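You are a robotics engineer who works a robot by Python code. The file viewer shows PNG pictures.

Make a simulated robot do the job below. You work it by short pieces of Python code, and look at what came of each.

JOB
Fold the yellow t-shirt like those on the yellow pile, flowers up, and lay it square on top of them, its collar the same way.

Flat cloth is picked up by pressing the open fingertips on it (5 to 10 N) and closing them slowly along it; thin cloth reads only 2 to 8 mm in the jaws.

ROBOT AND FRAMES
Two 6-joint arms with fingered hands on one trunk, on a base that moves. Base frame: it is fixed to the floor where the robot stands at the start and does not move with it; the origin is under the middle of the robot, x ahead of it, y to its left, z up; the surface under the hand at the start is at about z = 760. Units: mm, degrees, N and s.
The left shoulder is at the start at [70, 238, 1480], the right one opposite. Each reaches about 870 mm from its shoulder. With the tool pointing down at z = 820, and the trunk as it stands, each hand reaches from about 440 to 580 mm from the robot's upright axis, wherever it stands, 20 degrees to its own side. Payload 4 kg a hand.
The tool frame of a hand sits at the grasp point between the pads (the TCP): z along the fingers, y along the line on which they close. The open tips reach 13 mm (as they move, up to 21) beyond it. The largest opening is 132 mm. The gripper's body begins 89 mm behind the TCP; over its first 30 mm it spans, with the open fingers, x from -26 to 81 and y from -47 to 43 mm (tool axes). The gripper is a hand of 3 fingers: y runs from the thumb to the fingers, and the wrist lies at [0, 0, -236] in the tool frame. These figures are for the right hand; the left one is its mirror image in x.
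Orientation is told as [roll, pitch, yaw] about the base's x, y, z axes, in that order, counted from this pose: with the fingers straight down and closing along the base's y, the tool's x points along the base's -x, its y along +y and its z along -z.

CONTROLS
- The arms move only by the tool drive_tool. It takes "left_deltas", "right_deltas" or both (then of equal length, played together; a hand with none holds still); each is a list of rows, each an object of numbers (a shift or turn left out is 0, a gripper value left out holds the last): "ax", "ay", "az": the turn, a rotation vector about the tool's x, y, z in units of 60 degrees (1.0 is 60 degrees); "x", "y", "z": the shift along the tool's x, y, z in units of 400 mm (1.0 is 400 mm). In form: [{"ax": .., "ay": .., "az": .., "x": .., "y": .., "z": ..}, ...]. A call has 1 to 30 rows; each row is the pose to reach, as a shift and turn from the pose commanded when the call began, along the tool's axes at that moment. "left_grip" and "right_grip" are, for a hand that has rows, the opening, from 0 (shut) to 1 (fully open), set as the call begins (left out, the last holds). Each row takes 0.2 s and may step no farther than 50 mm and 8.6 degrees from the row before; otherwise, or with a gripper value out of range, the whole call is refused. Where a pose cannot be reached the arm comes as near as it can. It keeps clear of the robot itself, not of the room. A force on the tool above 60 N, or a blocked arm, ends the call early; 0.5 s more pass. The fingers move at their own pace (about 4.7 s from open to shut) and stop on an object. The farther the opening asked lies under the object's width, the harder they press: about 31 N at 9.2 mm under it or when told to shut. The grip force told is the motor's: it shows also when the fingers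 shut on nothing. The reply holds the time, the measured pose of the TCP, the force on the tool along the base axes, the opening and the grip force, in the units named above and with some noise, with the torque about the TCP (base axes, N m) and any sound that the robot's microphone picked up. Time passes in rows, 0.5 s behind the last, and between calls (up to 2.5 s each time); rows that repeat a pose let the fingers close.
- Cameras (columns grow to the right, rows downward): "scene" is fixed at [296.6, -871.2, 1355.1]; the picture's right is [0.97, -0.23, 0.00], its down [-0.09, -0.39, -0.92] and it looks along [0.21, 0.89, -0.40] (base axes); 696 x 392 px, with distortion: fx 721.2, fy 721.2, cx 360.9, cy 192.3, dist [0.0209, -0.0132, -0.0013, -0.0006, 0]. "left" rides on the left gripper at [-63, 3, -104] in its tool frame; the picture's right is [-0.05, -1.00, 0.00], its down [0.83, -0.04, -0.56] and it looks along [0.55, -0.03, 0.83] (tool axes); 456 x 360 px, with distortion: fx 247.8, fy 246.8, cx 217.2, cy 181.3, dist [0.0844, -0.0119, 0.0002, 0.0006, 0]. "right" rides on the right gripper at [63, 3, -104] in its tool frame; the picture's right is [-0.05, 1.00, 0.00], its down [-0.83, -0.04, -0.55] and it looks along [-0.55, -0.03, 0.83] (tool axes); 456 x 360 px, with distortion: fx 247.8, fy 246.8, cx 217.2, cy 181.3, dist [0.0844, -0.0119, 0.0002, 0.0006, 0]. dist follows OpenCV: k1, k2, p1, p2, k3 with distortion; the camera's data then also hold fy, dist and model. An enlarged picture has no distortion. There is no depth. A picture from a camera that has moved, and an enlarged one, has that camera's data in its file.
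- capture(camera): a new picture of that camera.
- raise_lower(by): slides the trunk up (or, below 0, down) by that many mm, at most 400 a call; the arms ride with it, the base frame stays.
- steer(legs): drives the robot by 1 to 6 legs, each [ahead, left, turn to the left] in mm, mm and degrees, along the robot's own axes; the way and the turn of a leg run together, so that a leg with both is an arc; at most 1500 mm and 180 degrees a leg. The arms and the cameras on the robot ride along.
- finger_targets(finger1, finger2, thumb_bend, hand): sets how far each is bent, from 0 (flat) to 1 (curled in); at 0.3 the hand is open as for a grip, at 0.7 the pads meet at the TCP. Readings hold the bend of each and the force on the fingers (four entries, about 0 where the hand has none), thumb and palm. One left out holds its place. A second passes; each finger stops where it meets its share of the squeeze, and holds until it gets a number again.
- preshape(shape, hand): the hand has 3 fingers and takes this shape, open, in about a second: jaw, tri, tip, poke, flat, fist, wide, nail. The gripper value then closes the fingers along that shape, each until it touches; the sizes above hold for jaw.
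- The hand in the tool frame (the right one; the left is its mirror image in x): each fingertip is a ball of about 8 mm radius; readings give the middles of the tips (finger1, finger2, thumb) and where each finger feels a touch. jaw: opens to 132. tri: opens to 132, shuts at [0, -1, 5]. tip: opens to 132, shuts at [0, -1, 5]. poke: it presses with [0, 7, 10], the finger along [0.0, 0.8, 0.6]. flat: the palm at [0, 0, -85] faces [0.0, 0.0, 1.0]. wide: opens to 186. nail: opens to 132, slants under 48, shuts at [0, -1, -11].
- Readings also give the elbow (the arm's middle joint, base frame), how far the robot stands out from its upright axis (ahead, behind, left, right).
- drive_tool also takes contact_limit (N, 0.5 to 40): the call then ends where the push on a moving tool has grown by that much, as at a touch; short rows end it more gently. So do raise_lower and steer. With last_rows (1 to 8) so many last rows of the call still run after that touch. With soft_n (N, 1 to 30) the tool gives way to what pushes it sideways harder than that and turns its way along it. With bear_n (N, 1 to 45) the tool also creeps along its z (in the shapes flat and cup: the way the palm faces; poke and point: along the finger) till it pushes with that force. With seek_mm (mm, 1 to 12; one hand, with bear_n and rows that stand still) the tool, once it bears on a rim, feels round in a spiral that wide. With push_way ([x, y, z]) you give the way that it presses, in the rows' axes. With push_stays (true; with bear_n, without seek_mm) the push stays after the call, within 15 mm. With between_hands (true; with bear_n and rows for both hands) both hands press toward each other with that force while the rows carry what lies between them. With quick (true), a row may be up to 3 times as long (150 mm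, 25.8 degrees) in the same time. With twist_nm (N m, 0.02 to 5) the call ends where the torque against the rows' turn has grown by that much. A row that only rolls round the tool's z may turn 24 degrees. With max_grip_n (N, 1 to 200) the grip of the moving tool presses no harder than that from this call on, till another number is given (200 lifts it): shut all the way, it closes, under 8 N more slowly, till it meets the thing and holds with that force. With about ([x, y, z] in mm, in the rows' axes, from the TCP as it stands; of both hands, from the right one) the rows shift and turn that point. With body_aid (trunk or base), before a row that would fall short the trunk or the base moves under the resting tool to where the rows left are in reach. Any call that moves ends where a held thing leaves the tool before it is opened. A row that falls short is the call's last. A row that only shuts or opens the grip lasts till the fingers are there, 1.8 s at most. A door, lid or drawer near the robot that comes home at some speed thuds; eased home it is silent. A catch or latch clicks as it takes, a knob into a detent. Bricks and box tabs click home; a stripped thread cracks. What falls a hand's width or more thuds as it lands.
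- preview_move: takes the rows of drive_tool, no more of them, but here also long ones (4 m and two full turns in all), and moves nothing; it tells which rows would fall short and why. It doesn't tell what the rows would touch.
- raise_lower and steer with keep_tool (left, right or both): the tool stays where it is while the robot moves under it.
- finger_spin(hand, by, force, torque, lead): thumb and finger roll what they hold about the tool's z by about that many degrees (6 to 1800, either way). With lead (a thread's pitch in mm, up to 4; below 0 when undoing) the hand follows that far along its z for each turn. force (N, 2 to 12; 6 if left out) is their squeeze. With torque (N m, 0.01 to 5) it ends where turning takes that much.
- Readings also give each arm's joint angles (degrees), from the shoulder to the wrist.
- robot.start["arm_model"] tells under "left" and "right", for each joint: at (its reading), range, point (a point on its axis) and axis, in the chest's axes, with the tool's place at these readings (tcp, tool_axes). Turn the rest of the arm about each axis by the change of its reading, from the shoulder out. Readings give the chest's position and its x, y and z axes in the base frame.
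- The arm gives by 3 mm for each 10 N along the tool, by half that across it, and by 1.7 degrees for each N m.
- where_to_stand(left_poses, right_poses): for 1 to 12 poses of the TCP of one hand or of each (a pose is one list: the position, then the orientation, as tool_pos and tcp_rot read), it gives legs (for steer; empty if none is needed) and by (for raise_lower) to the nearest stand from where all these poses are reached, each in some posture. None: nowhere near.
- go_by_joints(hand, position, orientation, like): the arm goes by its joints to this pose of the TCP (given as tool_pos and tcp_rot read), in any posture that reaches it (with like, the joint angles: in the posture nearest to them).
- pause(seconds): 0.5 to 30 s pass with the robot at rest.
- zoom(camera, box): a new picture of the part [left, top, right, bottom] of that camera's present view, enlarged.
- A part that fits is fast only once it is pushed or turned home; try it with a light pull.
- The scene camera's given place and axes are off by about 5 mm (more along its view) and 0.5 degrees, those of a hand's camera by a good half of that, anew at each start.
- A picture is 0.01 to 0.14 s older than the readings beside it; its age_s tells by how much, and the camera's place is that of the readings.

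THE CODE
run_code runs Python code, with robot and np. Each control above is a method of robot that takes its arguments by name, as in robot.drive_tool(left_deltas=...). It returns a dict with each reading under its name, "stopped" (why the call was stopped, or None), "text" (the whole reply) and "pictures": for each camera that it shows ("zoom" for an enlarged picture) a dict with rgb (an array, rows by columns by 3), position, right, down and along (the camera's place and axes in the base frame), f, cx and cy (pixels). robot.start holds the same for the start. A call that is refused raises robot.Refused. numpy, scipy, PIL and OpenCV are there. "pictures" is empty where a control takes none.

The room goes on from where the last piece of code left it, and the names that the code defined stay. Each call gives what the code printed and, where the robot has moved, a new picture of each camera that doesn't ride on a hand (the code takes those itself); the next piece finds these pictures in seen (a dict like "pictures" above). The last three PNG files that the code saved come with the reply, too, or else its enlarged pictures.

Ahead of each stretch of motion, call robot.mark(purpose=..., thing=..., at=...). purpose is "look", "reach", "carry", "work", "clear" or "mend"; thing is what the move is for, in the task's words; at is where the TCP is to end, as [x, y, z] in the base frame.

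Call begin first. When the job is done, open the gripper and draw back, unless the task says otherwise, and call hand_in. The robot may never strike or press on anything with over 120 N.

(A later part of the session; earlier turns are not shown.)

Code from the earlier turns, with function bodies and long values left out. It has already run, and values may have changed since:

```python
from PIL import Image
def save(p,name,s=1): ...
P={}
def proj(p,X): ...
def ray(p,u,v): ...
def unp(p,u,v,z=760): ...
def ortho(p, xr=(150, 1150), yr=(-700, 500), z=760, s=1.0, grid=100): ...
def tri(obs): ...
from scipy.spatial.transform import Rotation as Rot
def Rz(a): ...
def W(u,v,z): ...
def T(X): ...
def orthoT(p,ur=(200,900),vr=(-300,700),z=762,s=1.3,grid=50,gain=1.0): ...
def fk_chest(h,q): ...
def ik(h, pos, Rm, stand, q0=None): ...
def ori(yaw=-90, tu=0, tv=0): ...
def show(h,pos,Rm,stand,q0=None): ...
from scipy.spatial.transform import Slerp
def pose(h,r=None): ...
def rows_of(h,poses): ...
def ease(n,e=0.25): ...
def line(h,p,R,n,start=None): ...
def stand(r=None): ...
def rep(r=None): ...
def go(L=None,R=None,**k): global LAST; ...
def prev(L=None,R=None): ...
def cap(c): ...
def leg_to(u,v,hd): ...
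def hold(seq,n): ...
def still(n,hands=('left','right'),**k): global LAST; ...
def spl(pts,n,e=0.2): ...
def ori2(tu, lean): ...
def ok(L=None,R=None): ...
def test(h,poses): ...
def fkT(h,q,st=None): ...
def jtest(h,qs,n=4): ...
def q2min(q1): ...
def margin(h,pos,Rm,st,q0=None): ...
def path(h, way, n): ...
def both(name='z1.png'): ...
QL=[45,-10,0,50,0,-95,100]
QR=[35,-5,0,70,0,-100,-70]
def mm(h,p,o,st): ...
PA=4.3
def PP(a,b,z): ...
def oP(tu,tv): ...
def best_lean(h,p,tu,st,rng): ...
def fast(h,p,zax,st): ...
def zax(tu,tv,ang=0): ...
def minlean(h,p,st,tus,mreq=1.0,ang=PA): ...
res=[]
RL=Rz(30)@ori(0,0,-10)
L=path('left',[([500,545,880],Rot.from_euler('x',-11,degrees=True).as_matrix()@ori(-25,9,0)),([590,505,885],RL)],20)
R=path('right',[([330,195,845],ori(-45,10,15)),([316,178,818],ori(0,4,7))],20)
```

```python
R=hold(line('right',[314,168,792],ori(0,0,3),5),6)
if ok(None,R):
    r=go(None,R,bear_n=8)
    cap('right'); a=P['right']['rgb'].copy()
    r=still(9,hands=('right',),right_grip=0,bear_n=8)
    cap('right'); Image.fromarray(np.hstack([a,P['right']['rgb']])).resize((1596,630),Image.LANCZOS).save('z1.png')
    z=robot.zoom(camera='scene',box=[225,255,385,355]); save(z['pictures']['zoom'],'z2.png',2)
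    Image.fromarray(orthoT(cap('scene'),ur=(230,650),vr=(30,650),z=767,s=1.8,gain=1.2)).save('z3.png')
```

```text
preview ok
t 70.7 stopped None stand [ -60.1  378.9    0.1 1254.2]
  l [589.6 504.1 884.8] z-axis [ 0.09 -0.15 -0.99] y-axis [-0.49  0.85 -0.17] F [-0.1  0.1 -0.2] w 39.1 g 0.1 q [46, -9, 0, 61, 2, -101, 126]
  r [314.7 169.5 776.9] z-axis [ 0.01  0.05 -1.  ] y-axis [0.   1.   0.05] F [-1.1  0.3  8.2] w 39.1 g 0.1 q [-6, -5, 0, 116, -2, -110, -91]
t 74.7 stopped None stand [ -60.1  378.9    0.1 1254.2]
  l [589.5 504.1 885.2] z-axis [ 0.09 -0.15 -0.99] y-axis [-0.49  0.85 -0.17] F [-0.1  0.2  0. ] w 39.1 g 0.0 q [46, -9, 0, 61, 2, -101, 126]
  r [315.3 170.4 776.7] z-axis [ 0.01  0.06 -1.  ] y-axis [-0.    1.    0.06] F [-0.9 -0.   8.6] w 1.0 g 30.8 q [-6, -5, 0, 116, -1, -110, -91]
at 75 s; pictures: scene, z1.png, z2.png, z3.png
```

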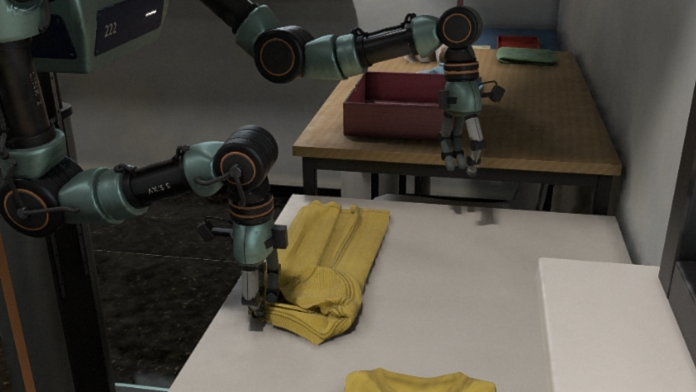

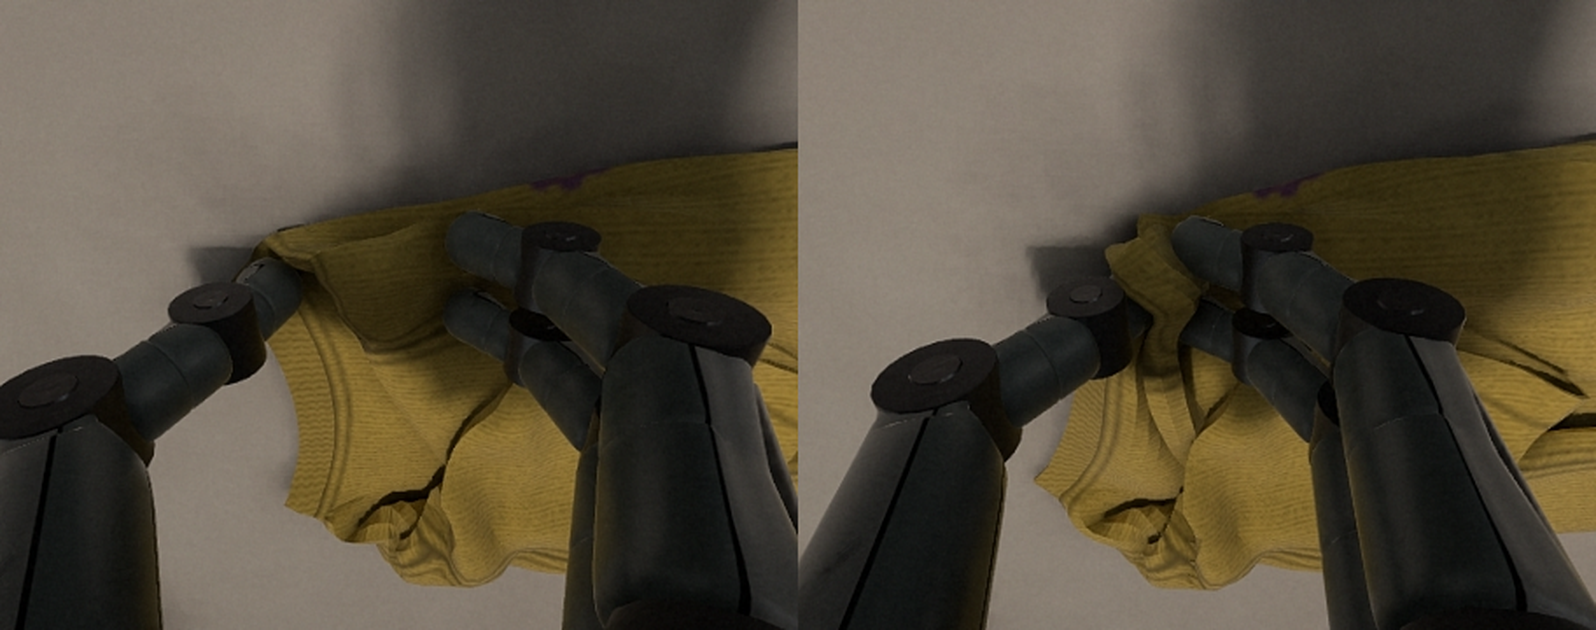

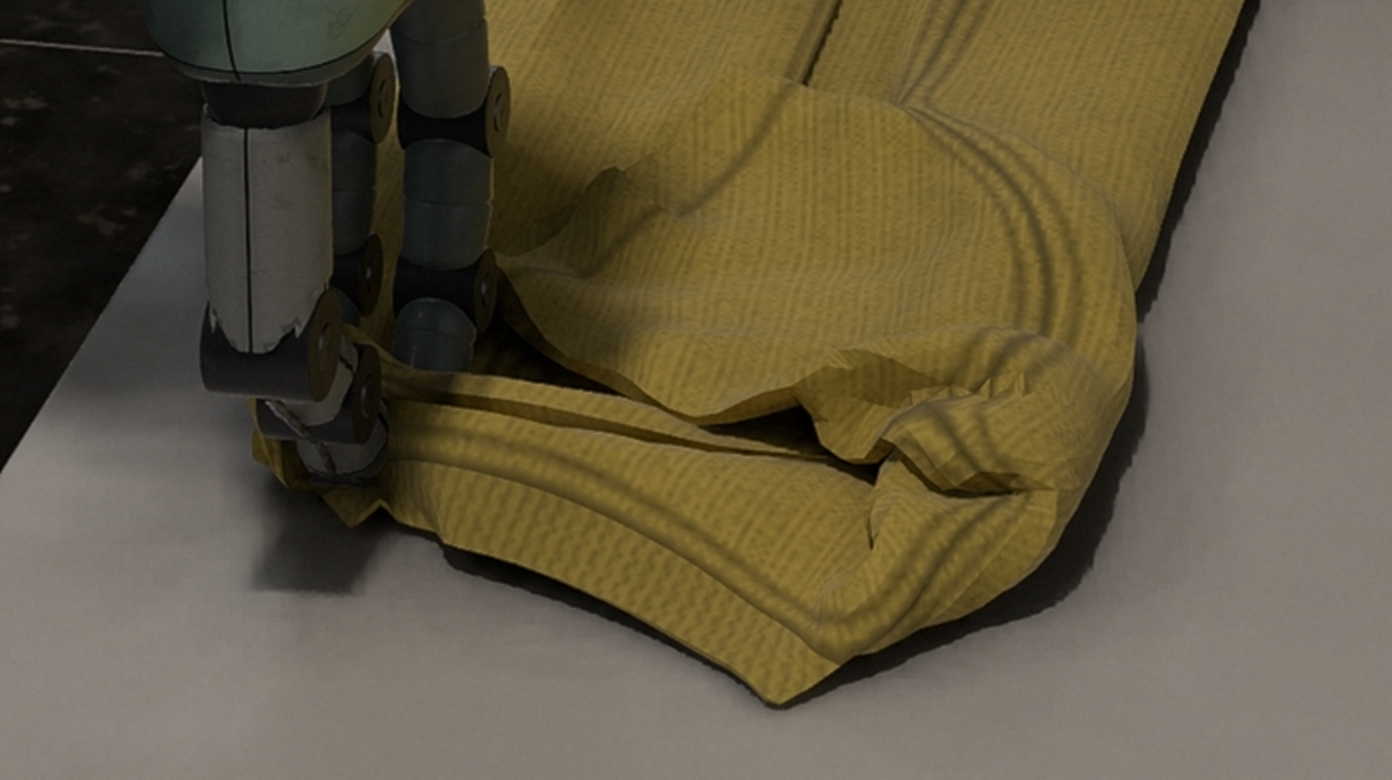

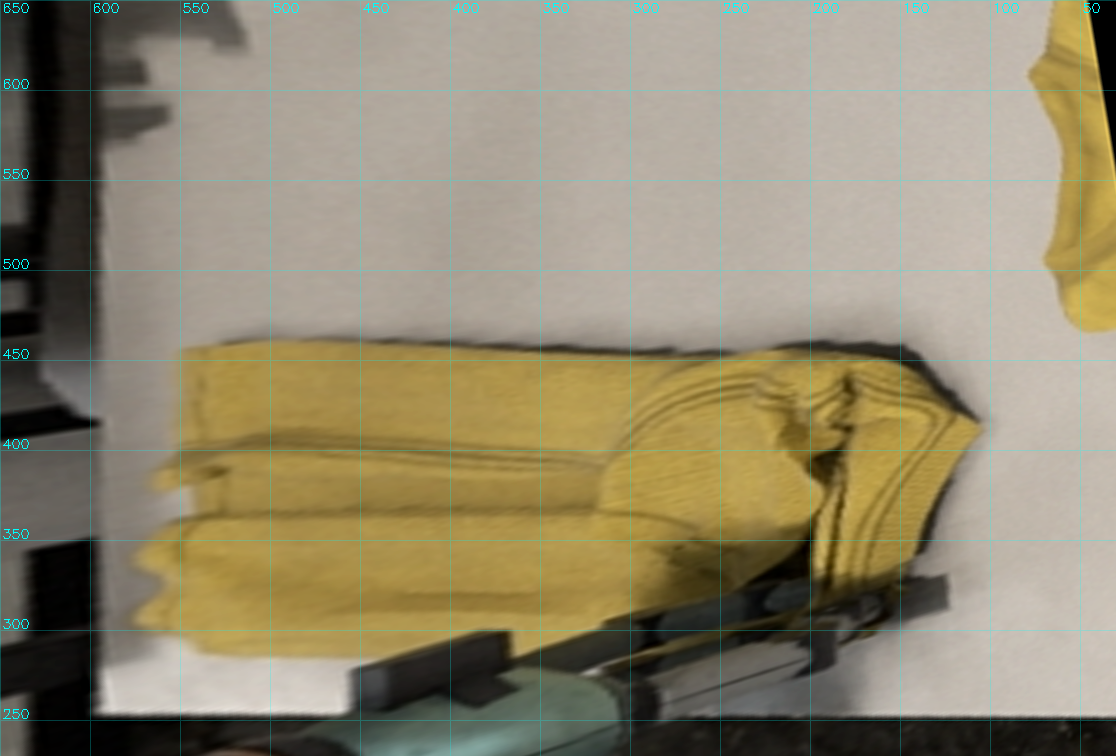

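```python
res=[]
for th in (-27,-30,-33,-36):
  for ah in range(620,675,5):
    for lat in range(40,120,5):
        c=np.array([429,154,0])-Rz(th)@np.array([ah,lat,0]); st=(c[0],c[1],th,1254)
        ml=min(fast('left',[429,154,777],zax(2,0),st)[0],fast('left',[429,174,777],zax(2,0),st)[0],fast('left',[429,158,825],zax(2,-3),st)[0])
        mr,t=max((fast('right',[315,170,788],zax(t,38),st)[0],t) for t in (0,5,10))
        res.append((round(float(min(ml,mr)),1),th,ah,lat,np.round(c[:2]).tolist(),round(float(ml),1),round(float(mr),1),t))
for th in (-27,-30,-33,-36): print(sorted([x for x in res if x[1]==th])[::-1][:3])
def emu(p,R,st):
    # pose that stands to the present robot as (p,R) would to a robot at st
    s=stand(); Q=Rz(s[2]-st[2])
    return Q@(np.asarray(p,float)-[st[0],st[1],st[3]])+[s[0],s[1],s[3]],Q@R
```

```text
[(0.5, -27, 640, 75, [-175.0, 378.0], 0.7, 0.5, 0), (0.4, -27, 650, 110, [-200.0, 351.0], 0.5, 0.4, 0), (0.4, -27, 645, 90, [-187.0, 367.0], 0.6, 0.4, 0)]
[(1.3, -30, 640, 90, [-170.0, 396.0], 1.6, 1.3, 0), (1.3, -30, 640, 85, [-168.0, 400.0], 1.3, 1.5, 0), (1.1, -30, 645, 100, [-180.0, 390.0], 1.1, 1.3, 0)]
[(1.7, -33, 635, 95, [-155.0, 420.0], 2.0, 1.7, 0), (1.6, -33, 635, 90, [-153.0, 424.0], 1.6, 2.0, 0), (1.5, -33, 635, 100, [-158.0, 416.0], 2.4, 1.5, 0)]
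[(1.8, -36, 640, 95, [-145.0, 453.0], 1.8, 2.0, 5), (1.7, -36, 640, 100, [-148.0, 449.0], 2.0, 1.7, 5), (1.5, -36, 640, 90, [-142.0, 457.0], 1.5, 2.2, 5)]
at 75 s; pictures: none, as the robot has not moved
```

```python
robot.mark(purpose='reach',thing='yellow t-shirt',at=W(429,154,778).round().tolist())
p0,_=pose('right')
R=[([315,170,p0[2]+15*min(1,s*1.6)],ori(0,0,3.5+34.5*s)) for s in ease(7)]
if ok(None,R):
    r=go(None,R)
    leg=leg_to(-155,420,-33); print(leg)
    LAST=robot.steer(legs=[leg],keep_tool='right'); rep(); print(LAST['text'][:300])
    both()
    z=robot.zoom(camera='scene',box=[200,200,440,370]); save(z['pictures']['zoom'],'z2.png',2)
```

```text
preview ok
t 76.7 stopped None stand [ -60.1  378.9    0.1 1254.2]
  l [590.  503.8 884.9] z-axis [ 0.09 -0.15 -0.99] y-axis [-0.49  0.85 -0.17] F [0.1 0.2 0.1] w 39.1 g 0.0 q [46, -9, 0, 61, 2, -101, 126]
  r [314.9 168.7 788.7] z-axis [-0.01  0.61 -0.79] y-axis [0.01 0.79 0.61] F [ 0.   0.  -0.1] w 0.7 g 30.5 q [-8, 27, 0, 107, 64, -91, -79]
[-104.15294088306347, 12.748469294917115, -33.1]
t 82.1 stopped None stand [-150.9  418.6  -33.2 1254.1]
  l [459.2 168.2 884.4] z-axis [-0.01 -0.17 -0.99] y-axis [ 0.06  0.98 -0.17] F [ 0.2 -0.1  0. ] w 39.1 g 0.1 q [46, -9, 0, 61, 2, -102, 126]
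  r [315.9 167.3 788. ] z-axis [-0.    0.62 -0.79] y-axis [0.   0.79 0.62] F [-0.2  0.1 -0.2] w 0.7 g 31.2 q [45, -16, 0, 34, 24, -94, -112]
t: 82.1
left_tool_pos: [488.6, -20.3, 884.4]
left_tcp_rot: [-9.7, 0.0, -25.9]
left_contact_force: [0.1, -0.2, 0.0]
left_moment: [0.02, 0.02, 0.01]
left_gripper_width: 39.1
left_finger_force: 0.1
left_shape: jaw
left_bend: [0.58, 0.58, 0.58]
left_finger forces: [0.0, 0.1, 0.0, 0.1, 0.0, 0.1]
left_fin
at 82 s; pictures: scene, z1.png, z2.png
```

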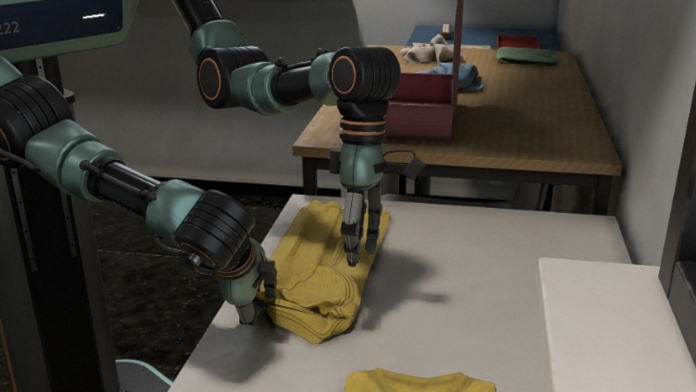

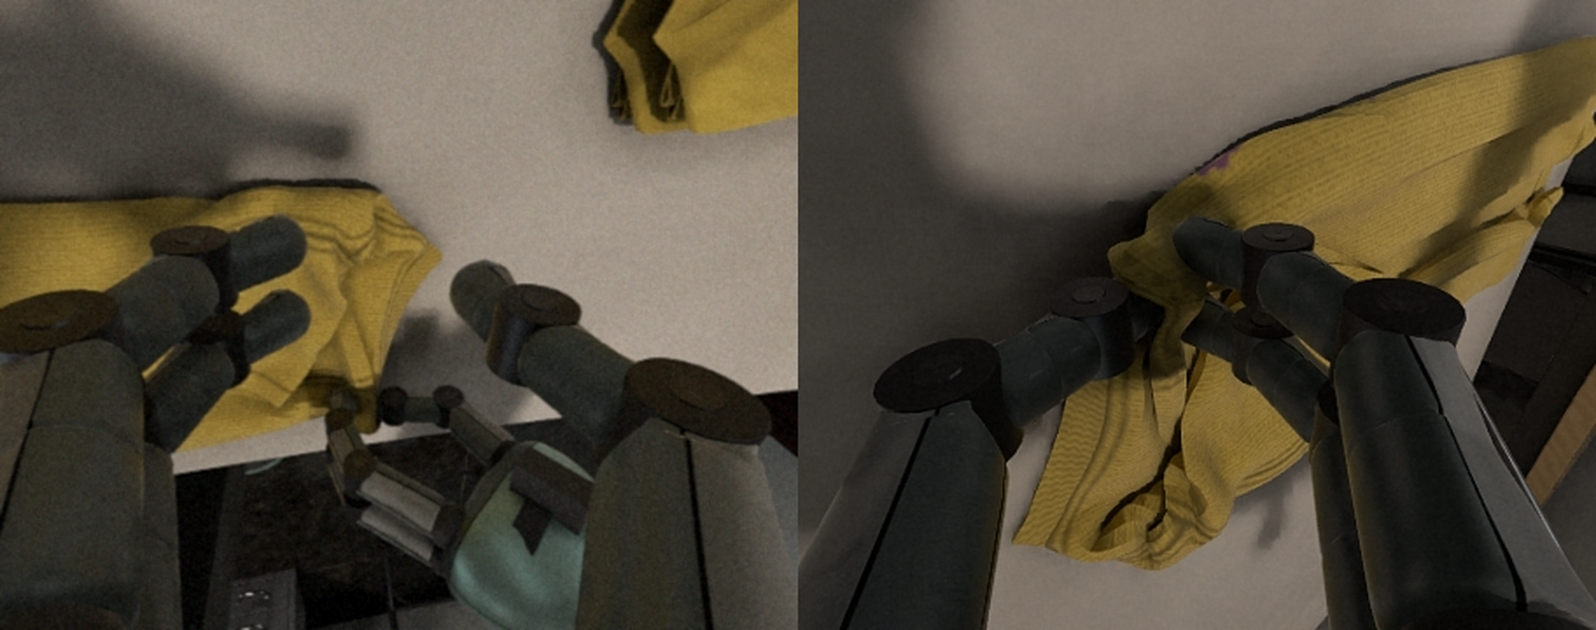

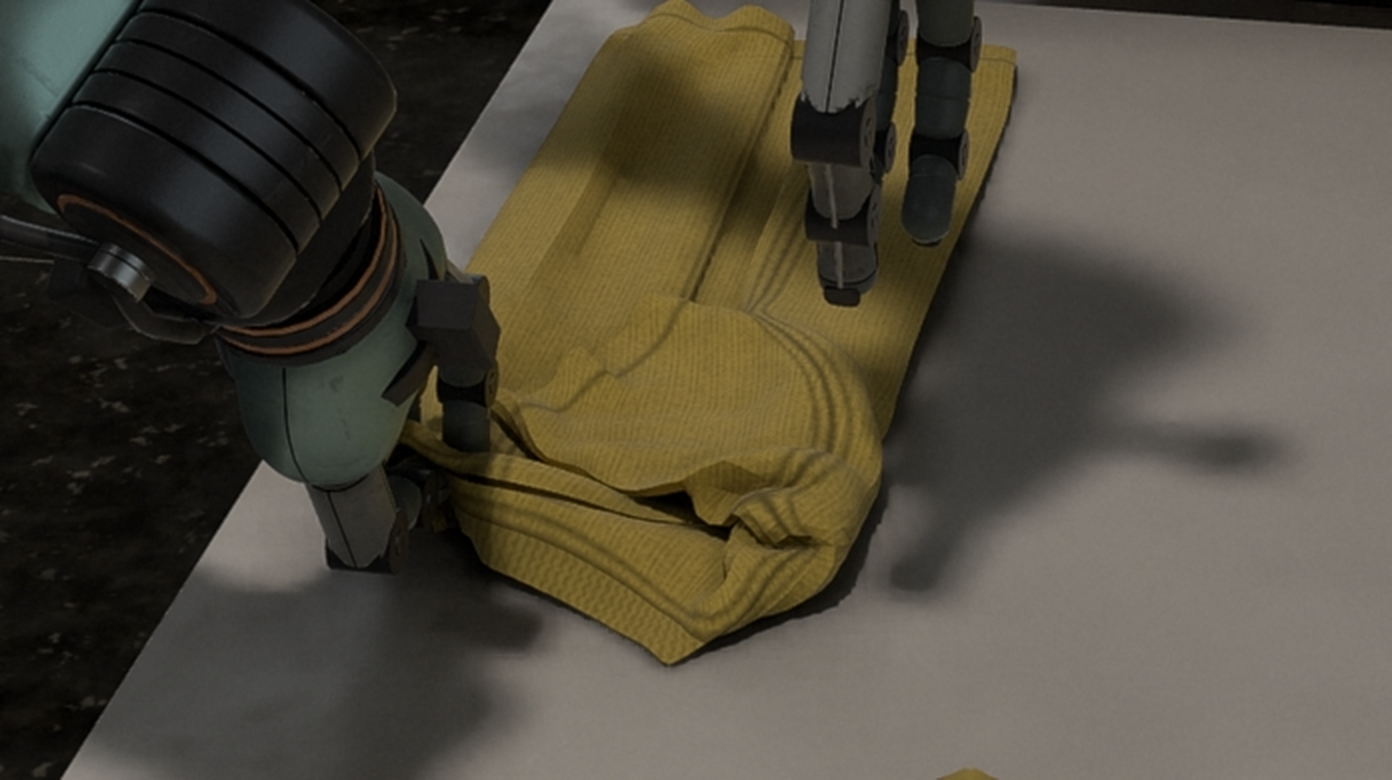

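```python
a=orthoT(P['left'],ur=(290,490),vr=(80,240),z=766,s=4,gain=1.3,grid=20)
b=orthoT(P['left'],ur=(290,490),vr=(80,240),z=785,s=4,gain=1.3,grid=20)
Image.fromarray(np.hstack([a,b])).save('z1.png')
z=robot.zoom(camera='left',box=[130,90,280,230]); save(z['pictures']['zoom'],'z2.png',2.2)
print(T(tri([(P['left'],441/1.75,255/1.75),(P['right'],(1014-798)/1.75,543/1.75)])[0]))
print(test('left',[([440,160,830],ori(0,2,-4)),([428,154,800],ori(0,2,0)),([428,154,777],ori(0,2,0)),([428,174,777],ori(0,2,0))]))
```

```text
[407.57498752 107.67644458 759.46486166]
ok
at 82 s; pictures: scene, z1.png, z2.png
```

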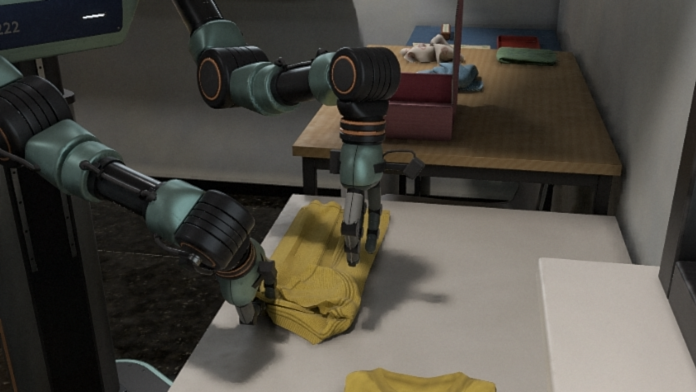

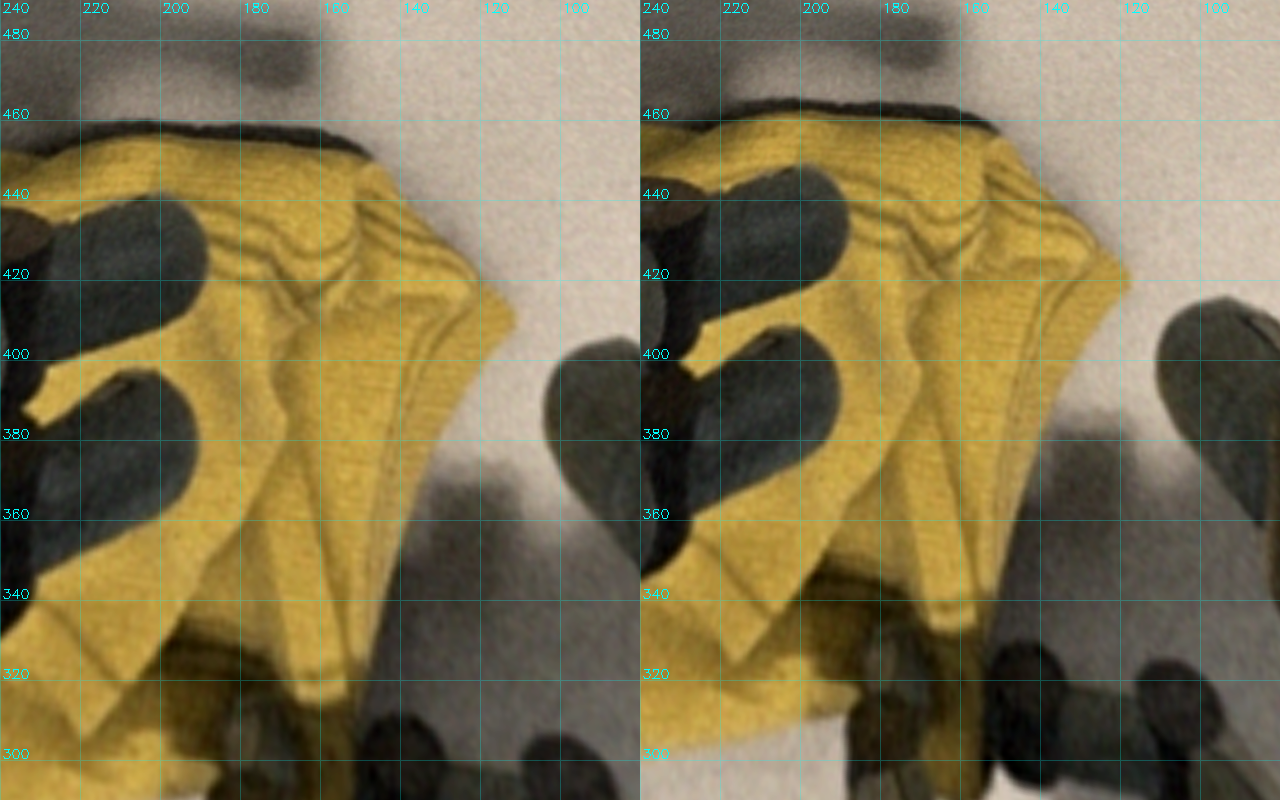

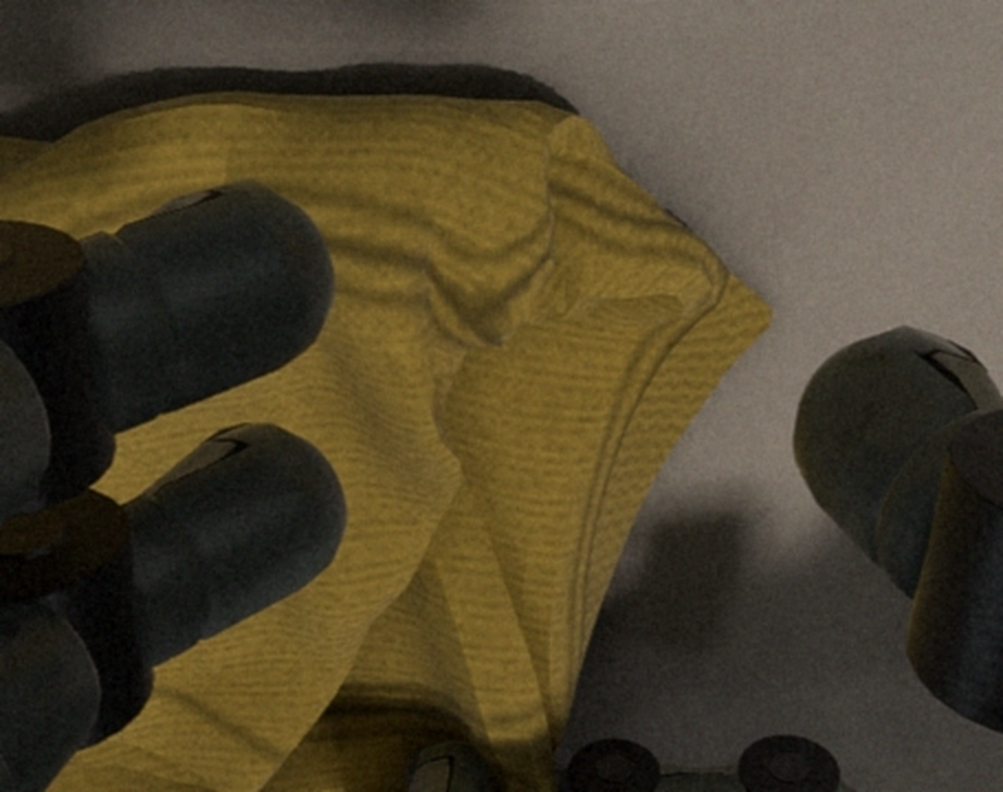

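```python
for tv in (4,3,2,1,0):
    t=test('left',[([440,163,835],ori(0,1,-3)),([427,161,800],ori(0,1,tv)),([427,161,776],ori(0,1,tv)),([427,181,776],ori(0,1,tv))])
    print(tv,t)
    if t=='ok': break
TV=min(tv,3)
L=hold(path('left',[([438,163,840],ori(0,1,-3)),([427,161,800],ori(0,1,TV))],9),0)
if ok(L,None):
    r=go(L,None)
    L=hold(line('left',[427,161,793],ori(0,1,TV),2),6)
    r=go(L,None,bear_n=8); both()
    z=robot.zoom(camera='scene',box=[240,240,400,360]); save(z['pictures']['zoom'],'z2.png',2)
```

```text
4 ok
preview ok
t 84.8 stopped None stand [-150.9  418.6  -33.2 1254.1]
  l [425.5 161.5 800.7] z-axis [ 0.02  0.05 -1.  ] y-axis [0.   1.   0.05] F [-0.1  0.3 -0.3] w 39.1 g 0.2 q [47, -15, 0, 43, -13, -92, 134]
  r [315.4 167.3 787.9] z-axis [-0.    0.62 -0.79] y-axis [0.   0.79 0.62] F [-0.2  0.1 -0.3] w 0.7 g 31.2 q [45, -16, 0, 34, 24, -94, -112]
t 86.7 stopped None stand [-150.9  418.6  -33.2 1254.2]
  l [428.  161.6 777.1] z-axis [ 0.02  0.06 -1.  ] y-axis [-0.    1.    0.06] F [-0.2  0.5  7.1] w 39.4 g 0.0 q [50, -14, 0, 33, -12, -86, 136]
  r [315.  167.5 788.2] z-axis [-0.    0.62 -0.79] y-axis [0.   0.79 0.62] F [-0.2 -0.1 -0.2] w 0.7 g 31.1 q [46, -16, 0, 33, 24, -94, -112]
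at 87 s; pictures: scene, z1.png, z2.png
```

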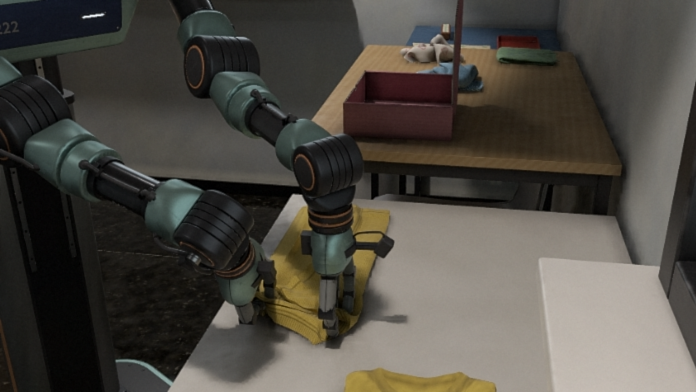

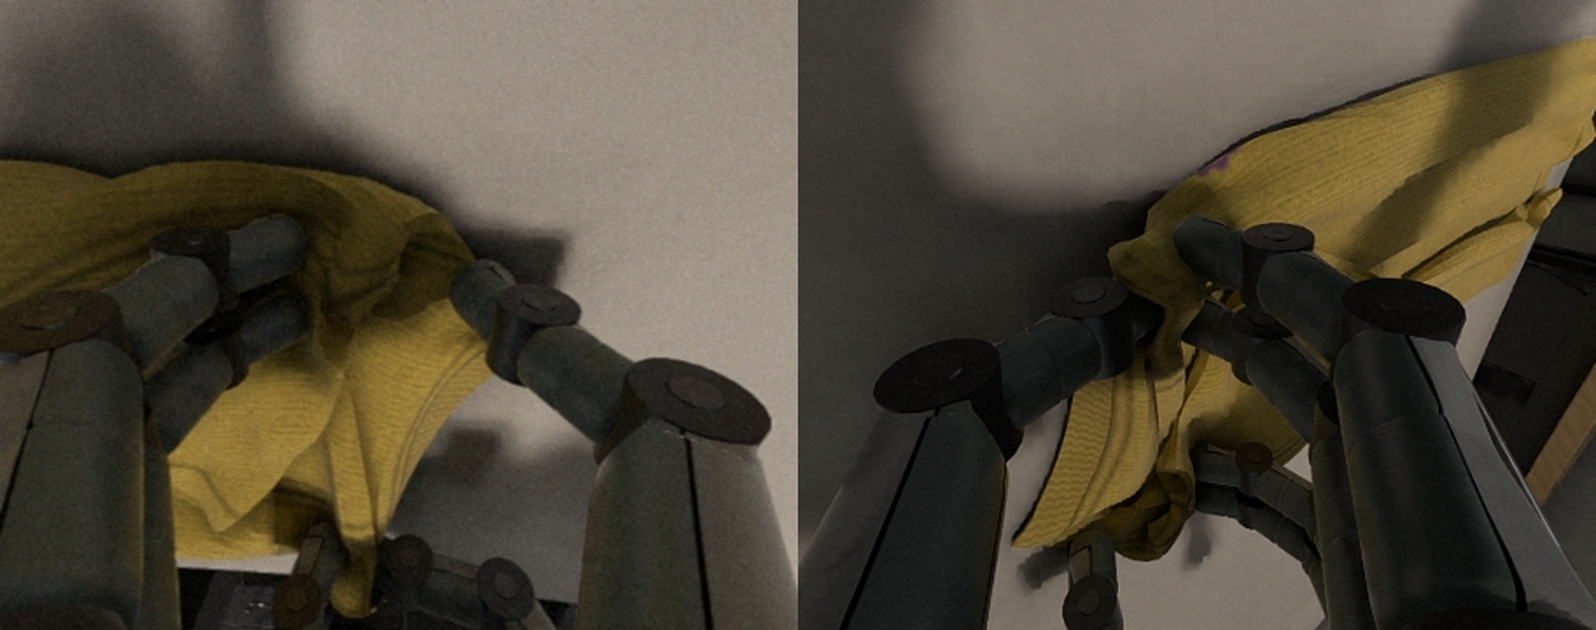

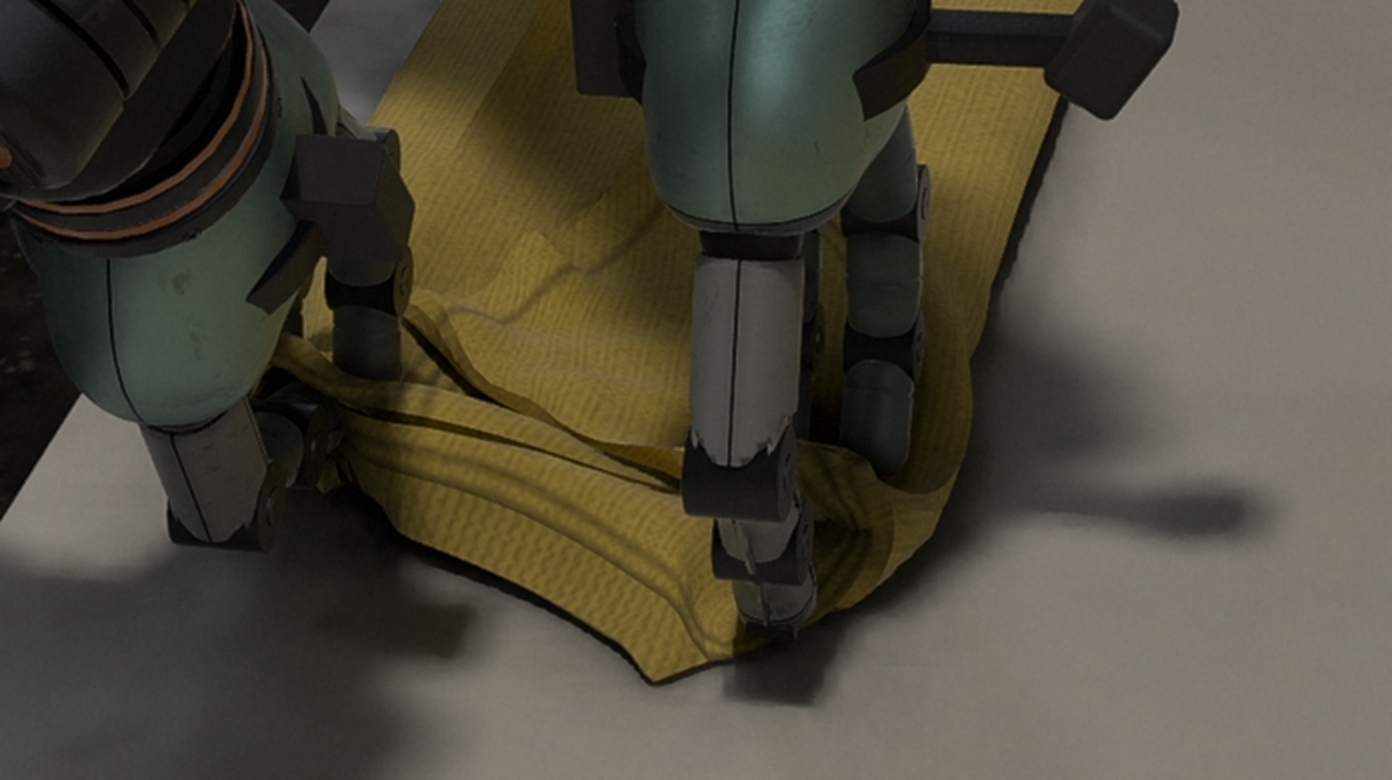

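```python
rows=[{'y':14*s/400,'z':0.8*s/400} for s in (0.14,0.28,0.43,0.57,0.72,0.86,1,1,1)]
LAST=robot.drive_tool(left_deltas=rows,left_grip=0,bear_n=8); rep(); both()
z=robot.zoom(camera='scene',box=[240,240,400,360]); save(z['pictures']['zoom'],'z2.png',2)
```

```text
t 89.1 stopped None stand [-150.9  418.6  -33.2 1254.1]
  l [428.4 174.9 777.4] z-axis [ 0.02  0.06 -1.  ] y-axis [0.   1.   0.06] F [-0.6  0.7  6. ] w 0.3 g 31.1 q [46, -14, 0, 41, -13, -89, 134]
  r [315.  167.4 788.3] z-axis [-0.    0.62 -0.79] y-axis [0.   0.79 0.62] F [-0.1  0.2 -0.2] w 0.7 g 30.8 q [46, -16, 0, 33, 24, -94, -112]
at 89 s; pictures: scene, z1.png, z2.png
```

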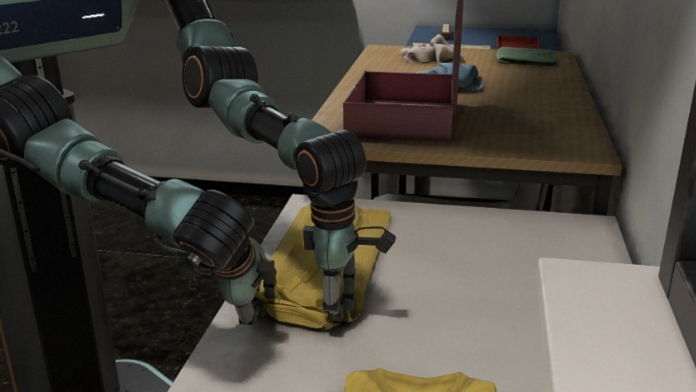

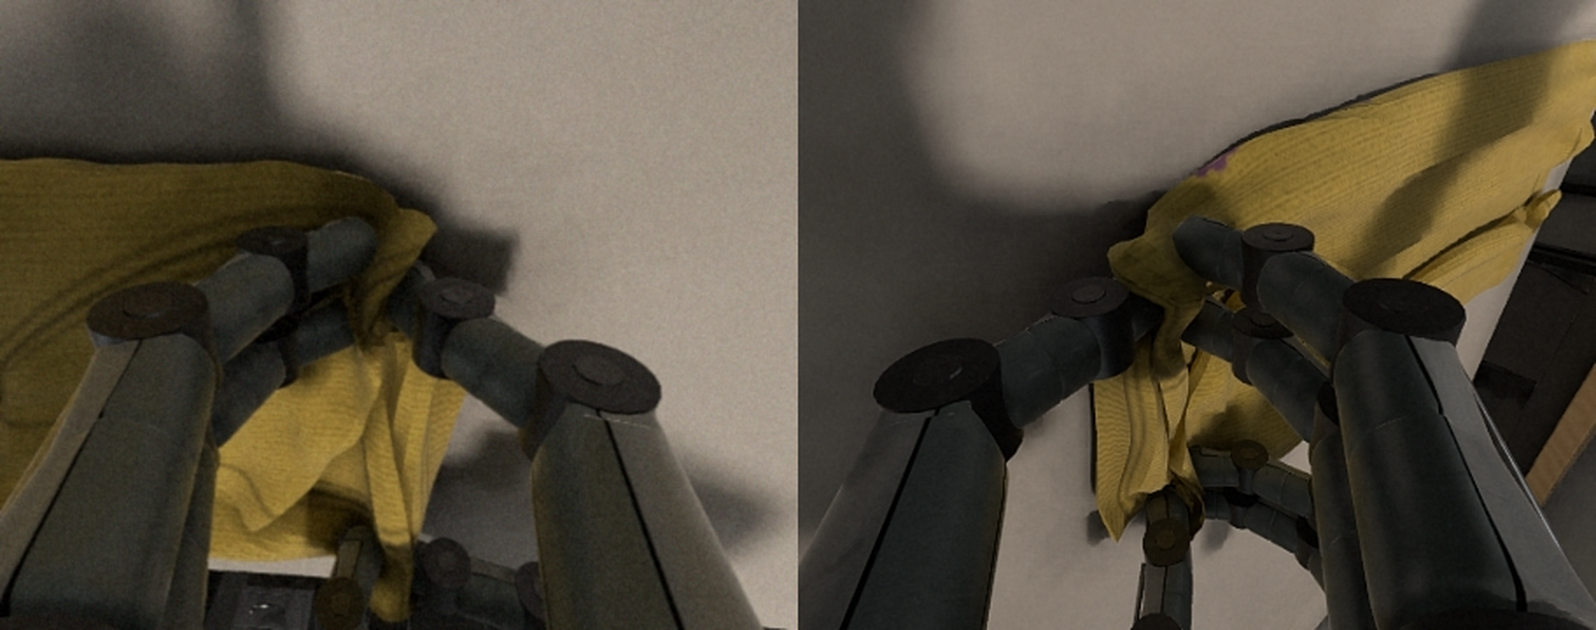

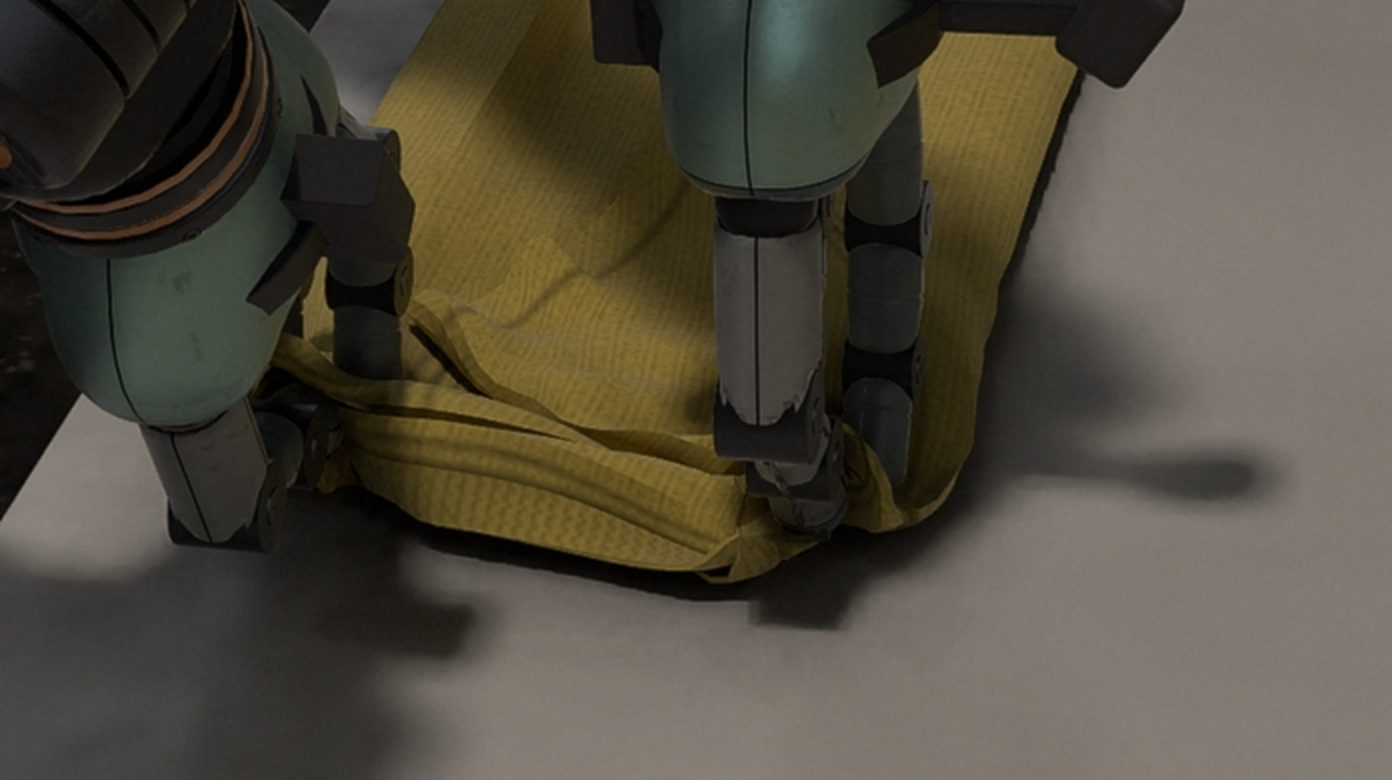

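```python
KEY=[(90,1050),(0,1050),(-90,1050),(-100,965),(-30,895),(38,830),(105,830)]
def pick(h,p,st,tus,mreq=1.2):
    sg=-1 if h=='left' else 1
    for l in range(-12,72,3):
        c=[(fast(h,p,zax(tu,sg*l,PA),st)[0],tu) for tu in tus]
        m,tu=max(c)
        if m>mreq: return l,tu
    return None
for u0 in (-130,-110,-90,-70):
  for v0 in (250,270,290,310):
    st=(u0,v0,-28.9,1254)
    l=[pick('left',PP(56,b+8,z),st,(22,26,30,34,38)) for b,z in KEY]; r=[pick('right',PP(-57,b,z),st,(0,5,10,15,20,25,30)) for b,z in KEY]
    print(u0,v0,'L',l,'\n        R',r)
```

```text
-130 250 L [(-12, 34), (9, 38), (42, 38), None, (33, 38), (18, 38), (-3, 38)] 
        R [(30, 20), (3, 20), (-12, 25), (-12, 25), (0, 25), (18, 30), None]
-130 270 L [(-12, 38), (15, 38), (51, 38), None, (45, 38), (27, 38), (3, 38)] 
        R [(24, 20), (0, 20), (-12, 30), (-12, 30), (-3, 25), (12, 30), None]
-130 290 L [(-6, 38), (21, 38), None, None, None, (36, 38), (9, 38)] 
        R [(18, 20), (-6, 20), (-12, 30), (-12, 30), (-9, 25), (9, 30), None]
-130 310 L [(0, 38), (30, 38), None, None, None, None, (15, 38)] 
        R [(12, 20), (-12, 20), (-12, 30), (-12, 30), (-12, 25), (3, 30), (21, 30)]
-110 250 L [(-12, 30), (9, 34), (36, 34), (51, 34), (27, 34), (12, 38), (-9, 38)] 
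        R [(27, 15), (3, 15), (-12, 20), (-12, 20), (0, 20), (18, 25), (42, 30)]
-110 270 L [(-12, 34), (12, 34), (45, 34), None, (36, 34), (18, 38), (-3, 38)] 
        R [(24, 15), (0, 15), (-12, 20), (-12, 25), (-3, 20), (15, 25), (30, 25)]
-110 290 L [(-9, 34), (18, 34), (54, 34), None, (48, 34), (27, 38), (3, 34)] 
        R [(18, 15), (-6, 15), (-12, 25), (-12, 30), (-9, 20), (9, 25), (27, 25)]
-110 310 L [(-3, 34), (24, 34), None, None, None, (36, 38), (9, 34)] 
        R [(12, 15), (-12, 15), (-12, 30), (-12, 30), (-12, 20), (6, 25), (21, 25)]
-90 250 L [(-12, 26), (6, 30), (33, 30), (42, 30), (24, 26), (9, 30), (-9, 30)] 
        R [(27, 10), (3, 10), (-12, 15), (-12, 15), (3, 15), (21, 20), (42, 25)]
-90 270 L [(-12, 30), (12, 30), (39, 30), (54, 30), (30, 30), (15, 30), (-3, 30)] 
        R [(21, 10), (0, 10), (-12, 15), (-12, 20), (-3, 15), (15, 20), (36, 25)]
-90 290 L [(-9, 30), (15, 30), (48, 26), None, (39, 30), (21, 30), (0, 30)] 
        R [(18, 10), (-6, 10), (-12, 20), (-12, 20), (-9, 15), (9, 20), (27, 20)]
-90 310 L [(-3, 30), (21, 30), (60, 26), None, (51, 30), (30, 30), (6, 30)] 
        R [(12, 10), (-9, 10), (-12, 25), (-12, 25), (-12, 15), (6, 20), (21, 20)]
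-70 250 L [(-12, 22), (3, 26), (30, 26), (39, 22), (21, 22), (6, 26), (-12, 26)] 
        R [(27, 5), (3, 5), (-12, 10), (-12, 10), (3, 10), (21, 15), (42, 20)]
-70 270 L [(-12, 22), (9, 26), (39, 22), (48, 22), (27, 22), (12, 26), (-3, 22)] 
        R [(21, 5), (0, 5), (-12, 10), (-12, 15), (-3, 10), (15, 15), (33, 15)]
-70 290 L [(-6, 22), (15, 26), (45, 22), (66, 22), (36, 22), (21, 22), (-3, 26)] 
        R [(18, 5), (-6, 5), (-12, 15), (-12, 15), (-6, 10), (6, 10), (27, 15)]
-70 310 L [(-6, 26), (18, 26), (54, 22), None, (45, 22), (24, 26), (6, 22)] 
        R [(12, 5), (-9, 5), (-12, 20), (-12, 20), (-12, 10), (3, 10), (24, 15)]
at 89 s; pictures: none, as the robot has not moved
```

```python
SP=[(0,0,0,20),(0,30,-25,22),(0,-30,-25,14),(12,45,-48,14),(-12,45,-48,14),(0,-45,-48,14),(12,38,-75,15),(-12,38,-75,15),(0,-38,-75,15),
    (0,20,-110,30),(0,-20,-110,30),(0,0,-135,34),(-38,0,-115,14),(-38,0,-140,14),(48,0,-115,12),(70,3,-112,22),(0,0,-175,36),(0,0,-236,58)]
SP=np.array(SP,float)
def spheres(h,p,R,st):
    s=SP.copy()
    if h=='left': s[:,0]*=-1
    X=np.asarray(p)+s[:,:3]@R.T; rad=s[:,3]
    q,e,pts=ik(h,p,R,st,QL if h=='left' else QR); el,wr=pts[3],pts[5]
    F=np.array([wr+(el-wr)*t for t in (0.2,0.35,0.5,0.65,0.8)])
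    return np.vstack([X,F]),np.r_[rad,[42]*5],q,e
def clear(pl,Rl,pr,Rr,st):
    A,ra,ql,el=spheres('left',pl,Rl,st); B,rb,qr,er=spheres('right',pr,Rr,st)
    d=np.linalg.norm(A[:,None]-B[None],axis=2)-ra[:,None]-rb[None]
    lo=np.array([683,-900,922]);hi=np.array([900,65,953])
    ds=(np.linalg.norm(A-np.clip(A,lo,hi),axis=1)-ra).min()
    return round(d.min()),round(ds),round(el+er,1),ql.round().astype(int).tolist(),qr.round().astype(int).tolist()
print('now',clear(*pose('left'),*pose('right'),stand()))
D=(-80,262,-28.9,1254.1)
# b, z, left tilt, left lean, right tilt, right lean
K=[(90,1050,27,10,10,30),(0,1050,27,27,12,13),(-90,1050,27,45,14,-2),(-100,965,27,50,15,-5),(-30,895,27,32,14,9),(38,830,27,16,16,24),(105,830,27,2,20,38)]
PL=[];PR=[]
for b,z,a1,l1,a2,l2 in K:
    pl,pr=PP(56,b+6,z),PP(-57,b,z); Rl,Rr=oP(a1,-l1),oP(a2,l2)
    print(b,z,clear(pl,Rl,pr,Rr,D),round(fast('left',pl,Rl[:,2],D)[0],1),round(fast('right',pr,Rr[:,2],D)[0],1))
    PL.append(emu(pl,Rl,D));PR.append(emu(pr,Rr,D))
print(PL[0][0],PR[0][0])
def dense(h,keys,n):
    out=[];s=pose(h)
    for p,R in keys:
        sl=Slerp([0,1],Rot.from_matrix([s[1],R]))
        out+=[(s[0]+(p-s[0])*t,sl(t).as_matrix()) for t in np.arange(1,n+1)/n]; s=(p,R)
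    return out
ok(dense('left',PL,4),dense('right',PR,4))
```

```text
now (38, 195, np.float64(0.0), [46, -14, 0, 39, -12, -88, 134], [46, -15, 0, 31, 25, -93, -112])
90 1050 (3, 99, np.float64(0.0), [55, -17, 0, 69, -22, -97, 129], [69, -18, 0, 40, 26, -106, -95]) 1.9 3.2
0 1050 (5, 95, np.float64(0.0), [57, -18, 0, 60, -12, -81, 140], [71, -16, 0, 40, 11, -104, -104]) 0.9 5.2
-90 1050 (7, 91, np.float64(0.0), [61, -19, 0, 44, -3, -56, 148], [73, -13, 0, 38, 0, -98, -112]) 0.6 4.5
-100 965 (9, 35, np.float64(0.0), [58, -18, 0, 33, 1, -38, 146], [64, -13, 0, 39, -4, -88, -114]) 1.1 5.0
-30 895 (7, 45, np.float64(0.0), [52, -17, 0, 39, -10, -52, 144], [62, -14, 0, 31, 7, -83, -111]) 1.0 2.5
38 830 (7, 34, np.float64(2.1), [49, -16, 0, 37, -20, -58, 143], [64, -13, 0, 11, 23, -70, -115]) 1.8 -0.6
105 830 (9, 37, np.float64(0.0), [45, -15, 0, 47, -28, -72, 136], [52, -15, 0, 26, 34, -75, -112]) 1.4 1.5
[ 524.40256754  135.12254573 1050.        ] [ 411.40256754  129.12254573 1050.        ]
preview ok
at 89 s; pictures: scene
```

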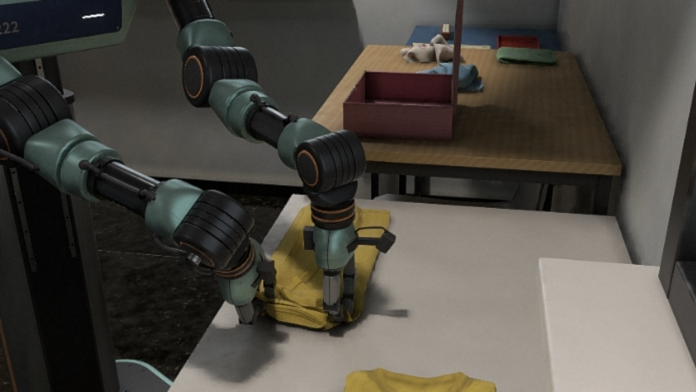

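```python
D=(-70,258,-28.9,1254.1)
K=[(90,1050,22,16,12,32),(0,1050,22,33,12,17),(-90,1050,23,48,14,1),(-100,965,23,52,14,-2),(-30,895,22,36,14,13),(38,830,22,20,17,28),(105,830,22,6,20,40)]
PL=[];PR=[]
for b,z,a1,l1,a2,l2 in K:
    pl,pr=PP(56,b+6,z),PP(-57,b,z); Rl,Rr=oP(a1,-l1),oP(a2,l2)
    print(b,z,clear(pl,Rl,pr,Rr,D),round(fast('left',pl,Rl[:,2],D)[0],1),round(fast('right',pr,Rr[:,2],D)[0],1))
    PL.append(emu(pl,Rl,D));PR.append(emu(pr,Rr,D))
print(PL[0][0],PR[0][0])
ok(dense('left',PL,4),dense('right',PR,4))
# first move: up, then forward
L=path('left',[([430,174,830],ori(0,3,-4)),([455,160,950],ori(0,12,-12)),PL[0]],22)
R=path('right',[([317,167,832],ori(0,2,37)),([342,154,950],ori(0,6,34)),PR[0]],22)
for i in (3,7,11,15,21): print(i,clear(*L[i],*R[i],stand()))
ok(L,R)
```

```text
90 1050 (17, 99, np.float64(0.0), [53, -14, 0, 74, -12, -101, 130], [63, -19, 0, 50, 27, -109, -93]) 4.5 1.9
0 1050 (18, 95, np.float64(0.0), [54, -16, 0, 66, -3, -82, 139], [69, -15, 0, 44, 15, -107, -103]) 2.7 3.9
-90 1050 (18, 91, np.float64(0.0), [58, -18, 0, 50, 3, -59, 144], [71, -12, 0, 42, 2, -101, -112]) 1.1 6.1
-100 965 (18, 35, np.float64(0.0), [54, -17, 0, 39, 9, -42, 140], [63, -12, 0, 41, -2, -91, -114]) 1.4 5.7
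-30 895 (19, 40, np.float64(0.0), [48, -15, 0, 46, 0, -55, 138], [59, -12, 0, 35, 11, -87, -111]) 2.1 3.6
38 830 (20, 23, np.float64(0.0), [46, -14, 0, 44, -11, -62, 137], [57, -12, 0, 23, 26, -76, -114]) 2.8 1.0
105 830 (21, 26, np.float64(0.0), [42, -13, 0, 52, -20, -75, 133], [48, -15, 0, 33, 35, -79, -111]) 2.4 2.6
[ 514.73063111  139.86107354 1050.        ] [ 401.73063111  133.86107354 1050.        ]
preview ok
3 (39, 198, np.float64(0.0), [41, -14, 0, 54, -11, -94, 131], [42, -17, 0, 45, 23, -100, -108])
7 (37, 208, np.float64(0.0), [38, -15, 0, 71, -11, -100, 129], [41, -18, 0, 58, 22, -109, -103])
11 (31, 224, np.float64(0.0), [41, -15, 0, 78, -11, -103, 129], [45, -19, 0, 62, 23, -113, -98])
15 (23, 207, np.float64(0.0), [46, -15, 0, 79, -12, -103, 129], [53, -19, 0, 60, 25, -113, -95])
21 (17, 188, np.float64(0.0), [53, -14, 0, 74, -12, -101, 130], [63, -19, 0, 50, 27, -109, -93])
right hand would fall short: row 5, 6, 7, 8, 9, 10, 11, 12, 13, 14, 15, 16, 17, 18, 19, 20, 21, 22 (row 5: the arm would meet the robot's body; short by 17.0 mm and 1.0 degrees; the last pose is in reach with the trunk moved by -50.0 mm; with body_aid the robot looks for a place from which the rows are in reach)
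left fingertips at the last pose, as now bent (base frame): [[544.0, -64.0, 1044.0], [523.0, -55.0, 1036.0], [527.0, -74.0, 1045.0]]
right fingertips at the last pose, as now bent (base frame): [[416.0, -15.0, 1049.0], [436.0, -28.0, 1053.0], [420.0, -34.0, 1045.0]]
at 89 s; pictures: scene
```

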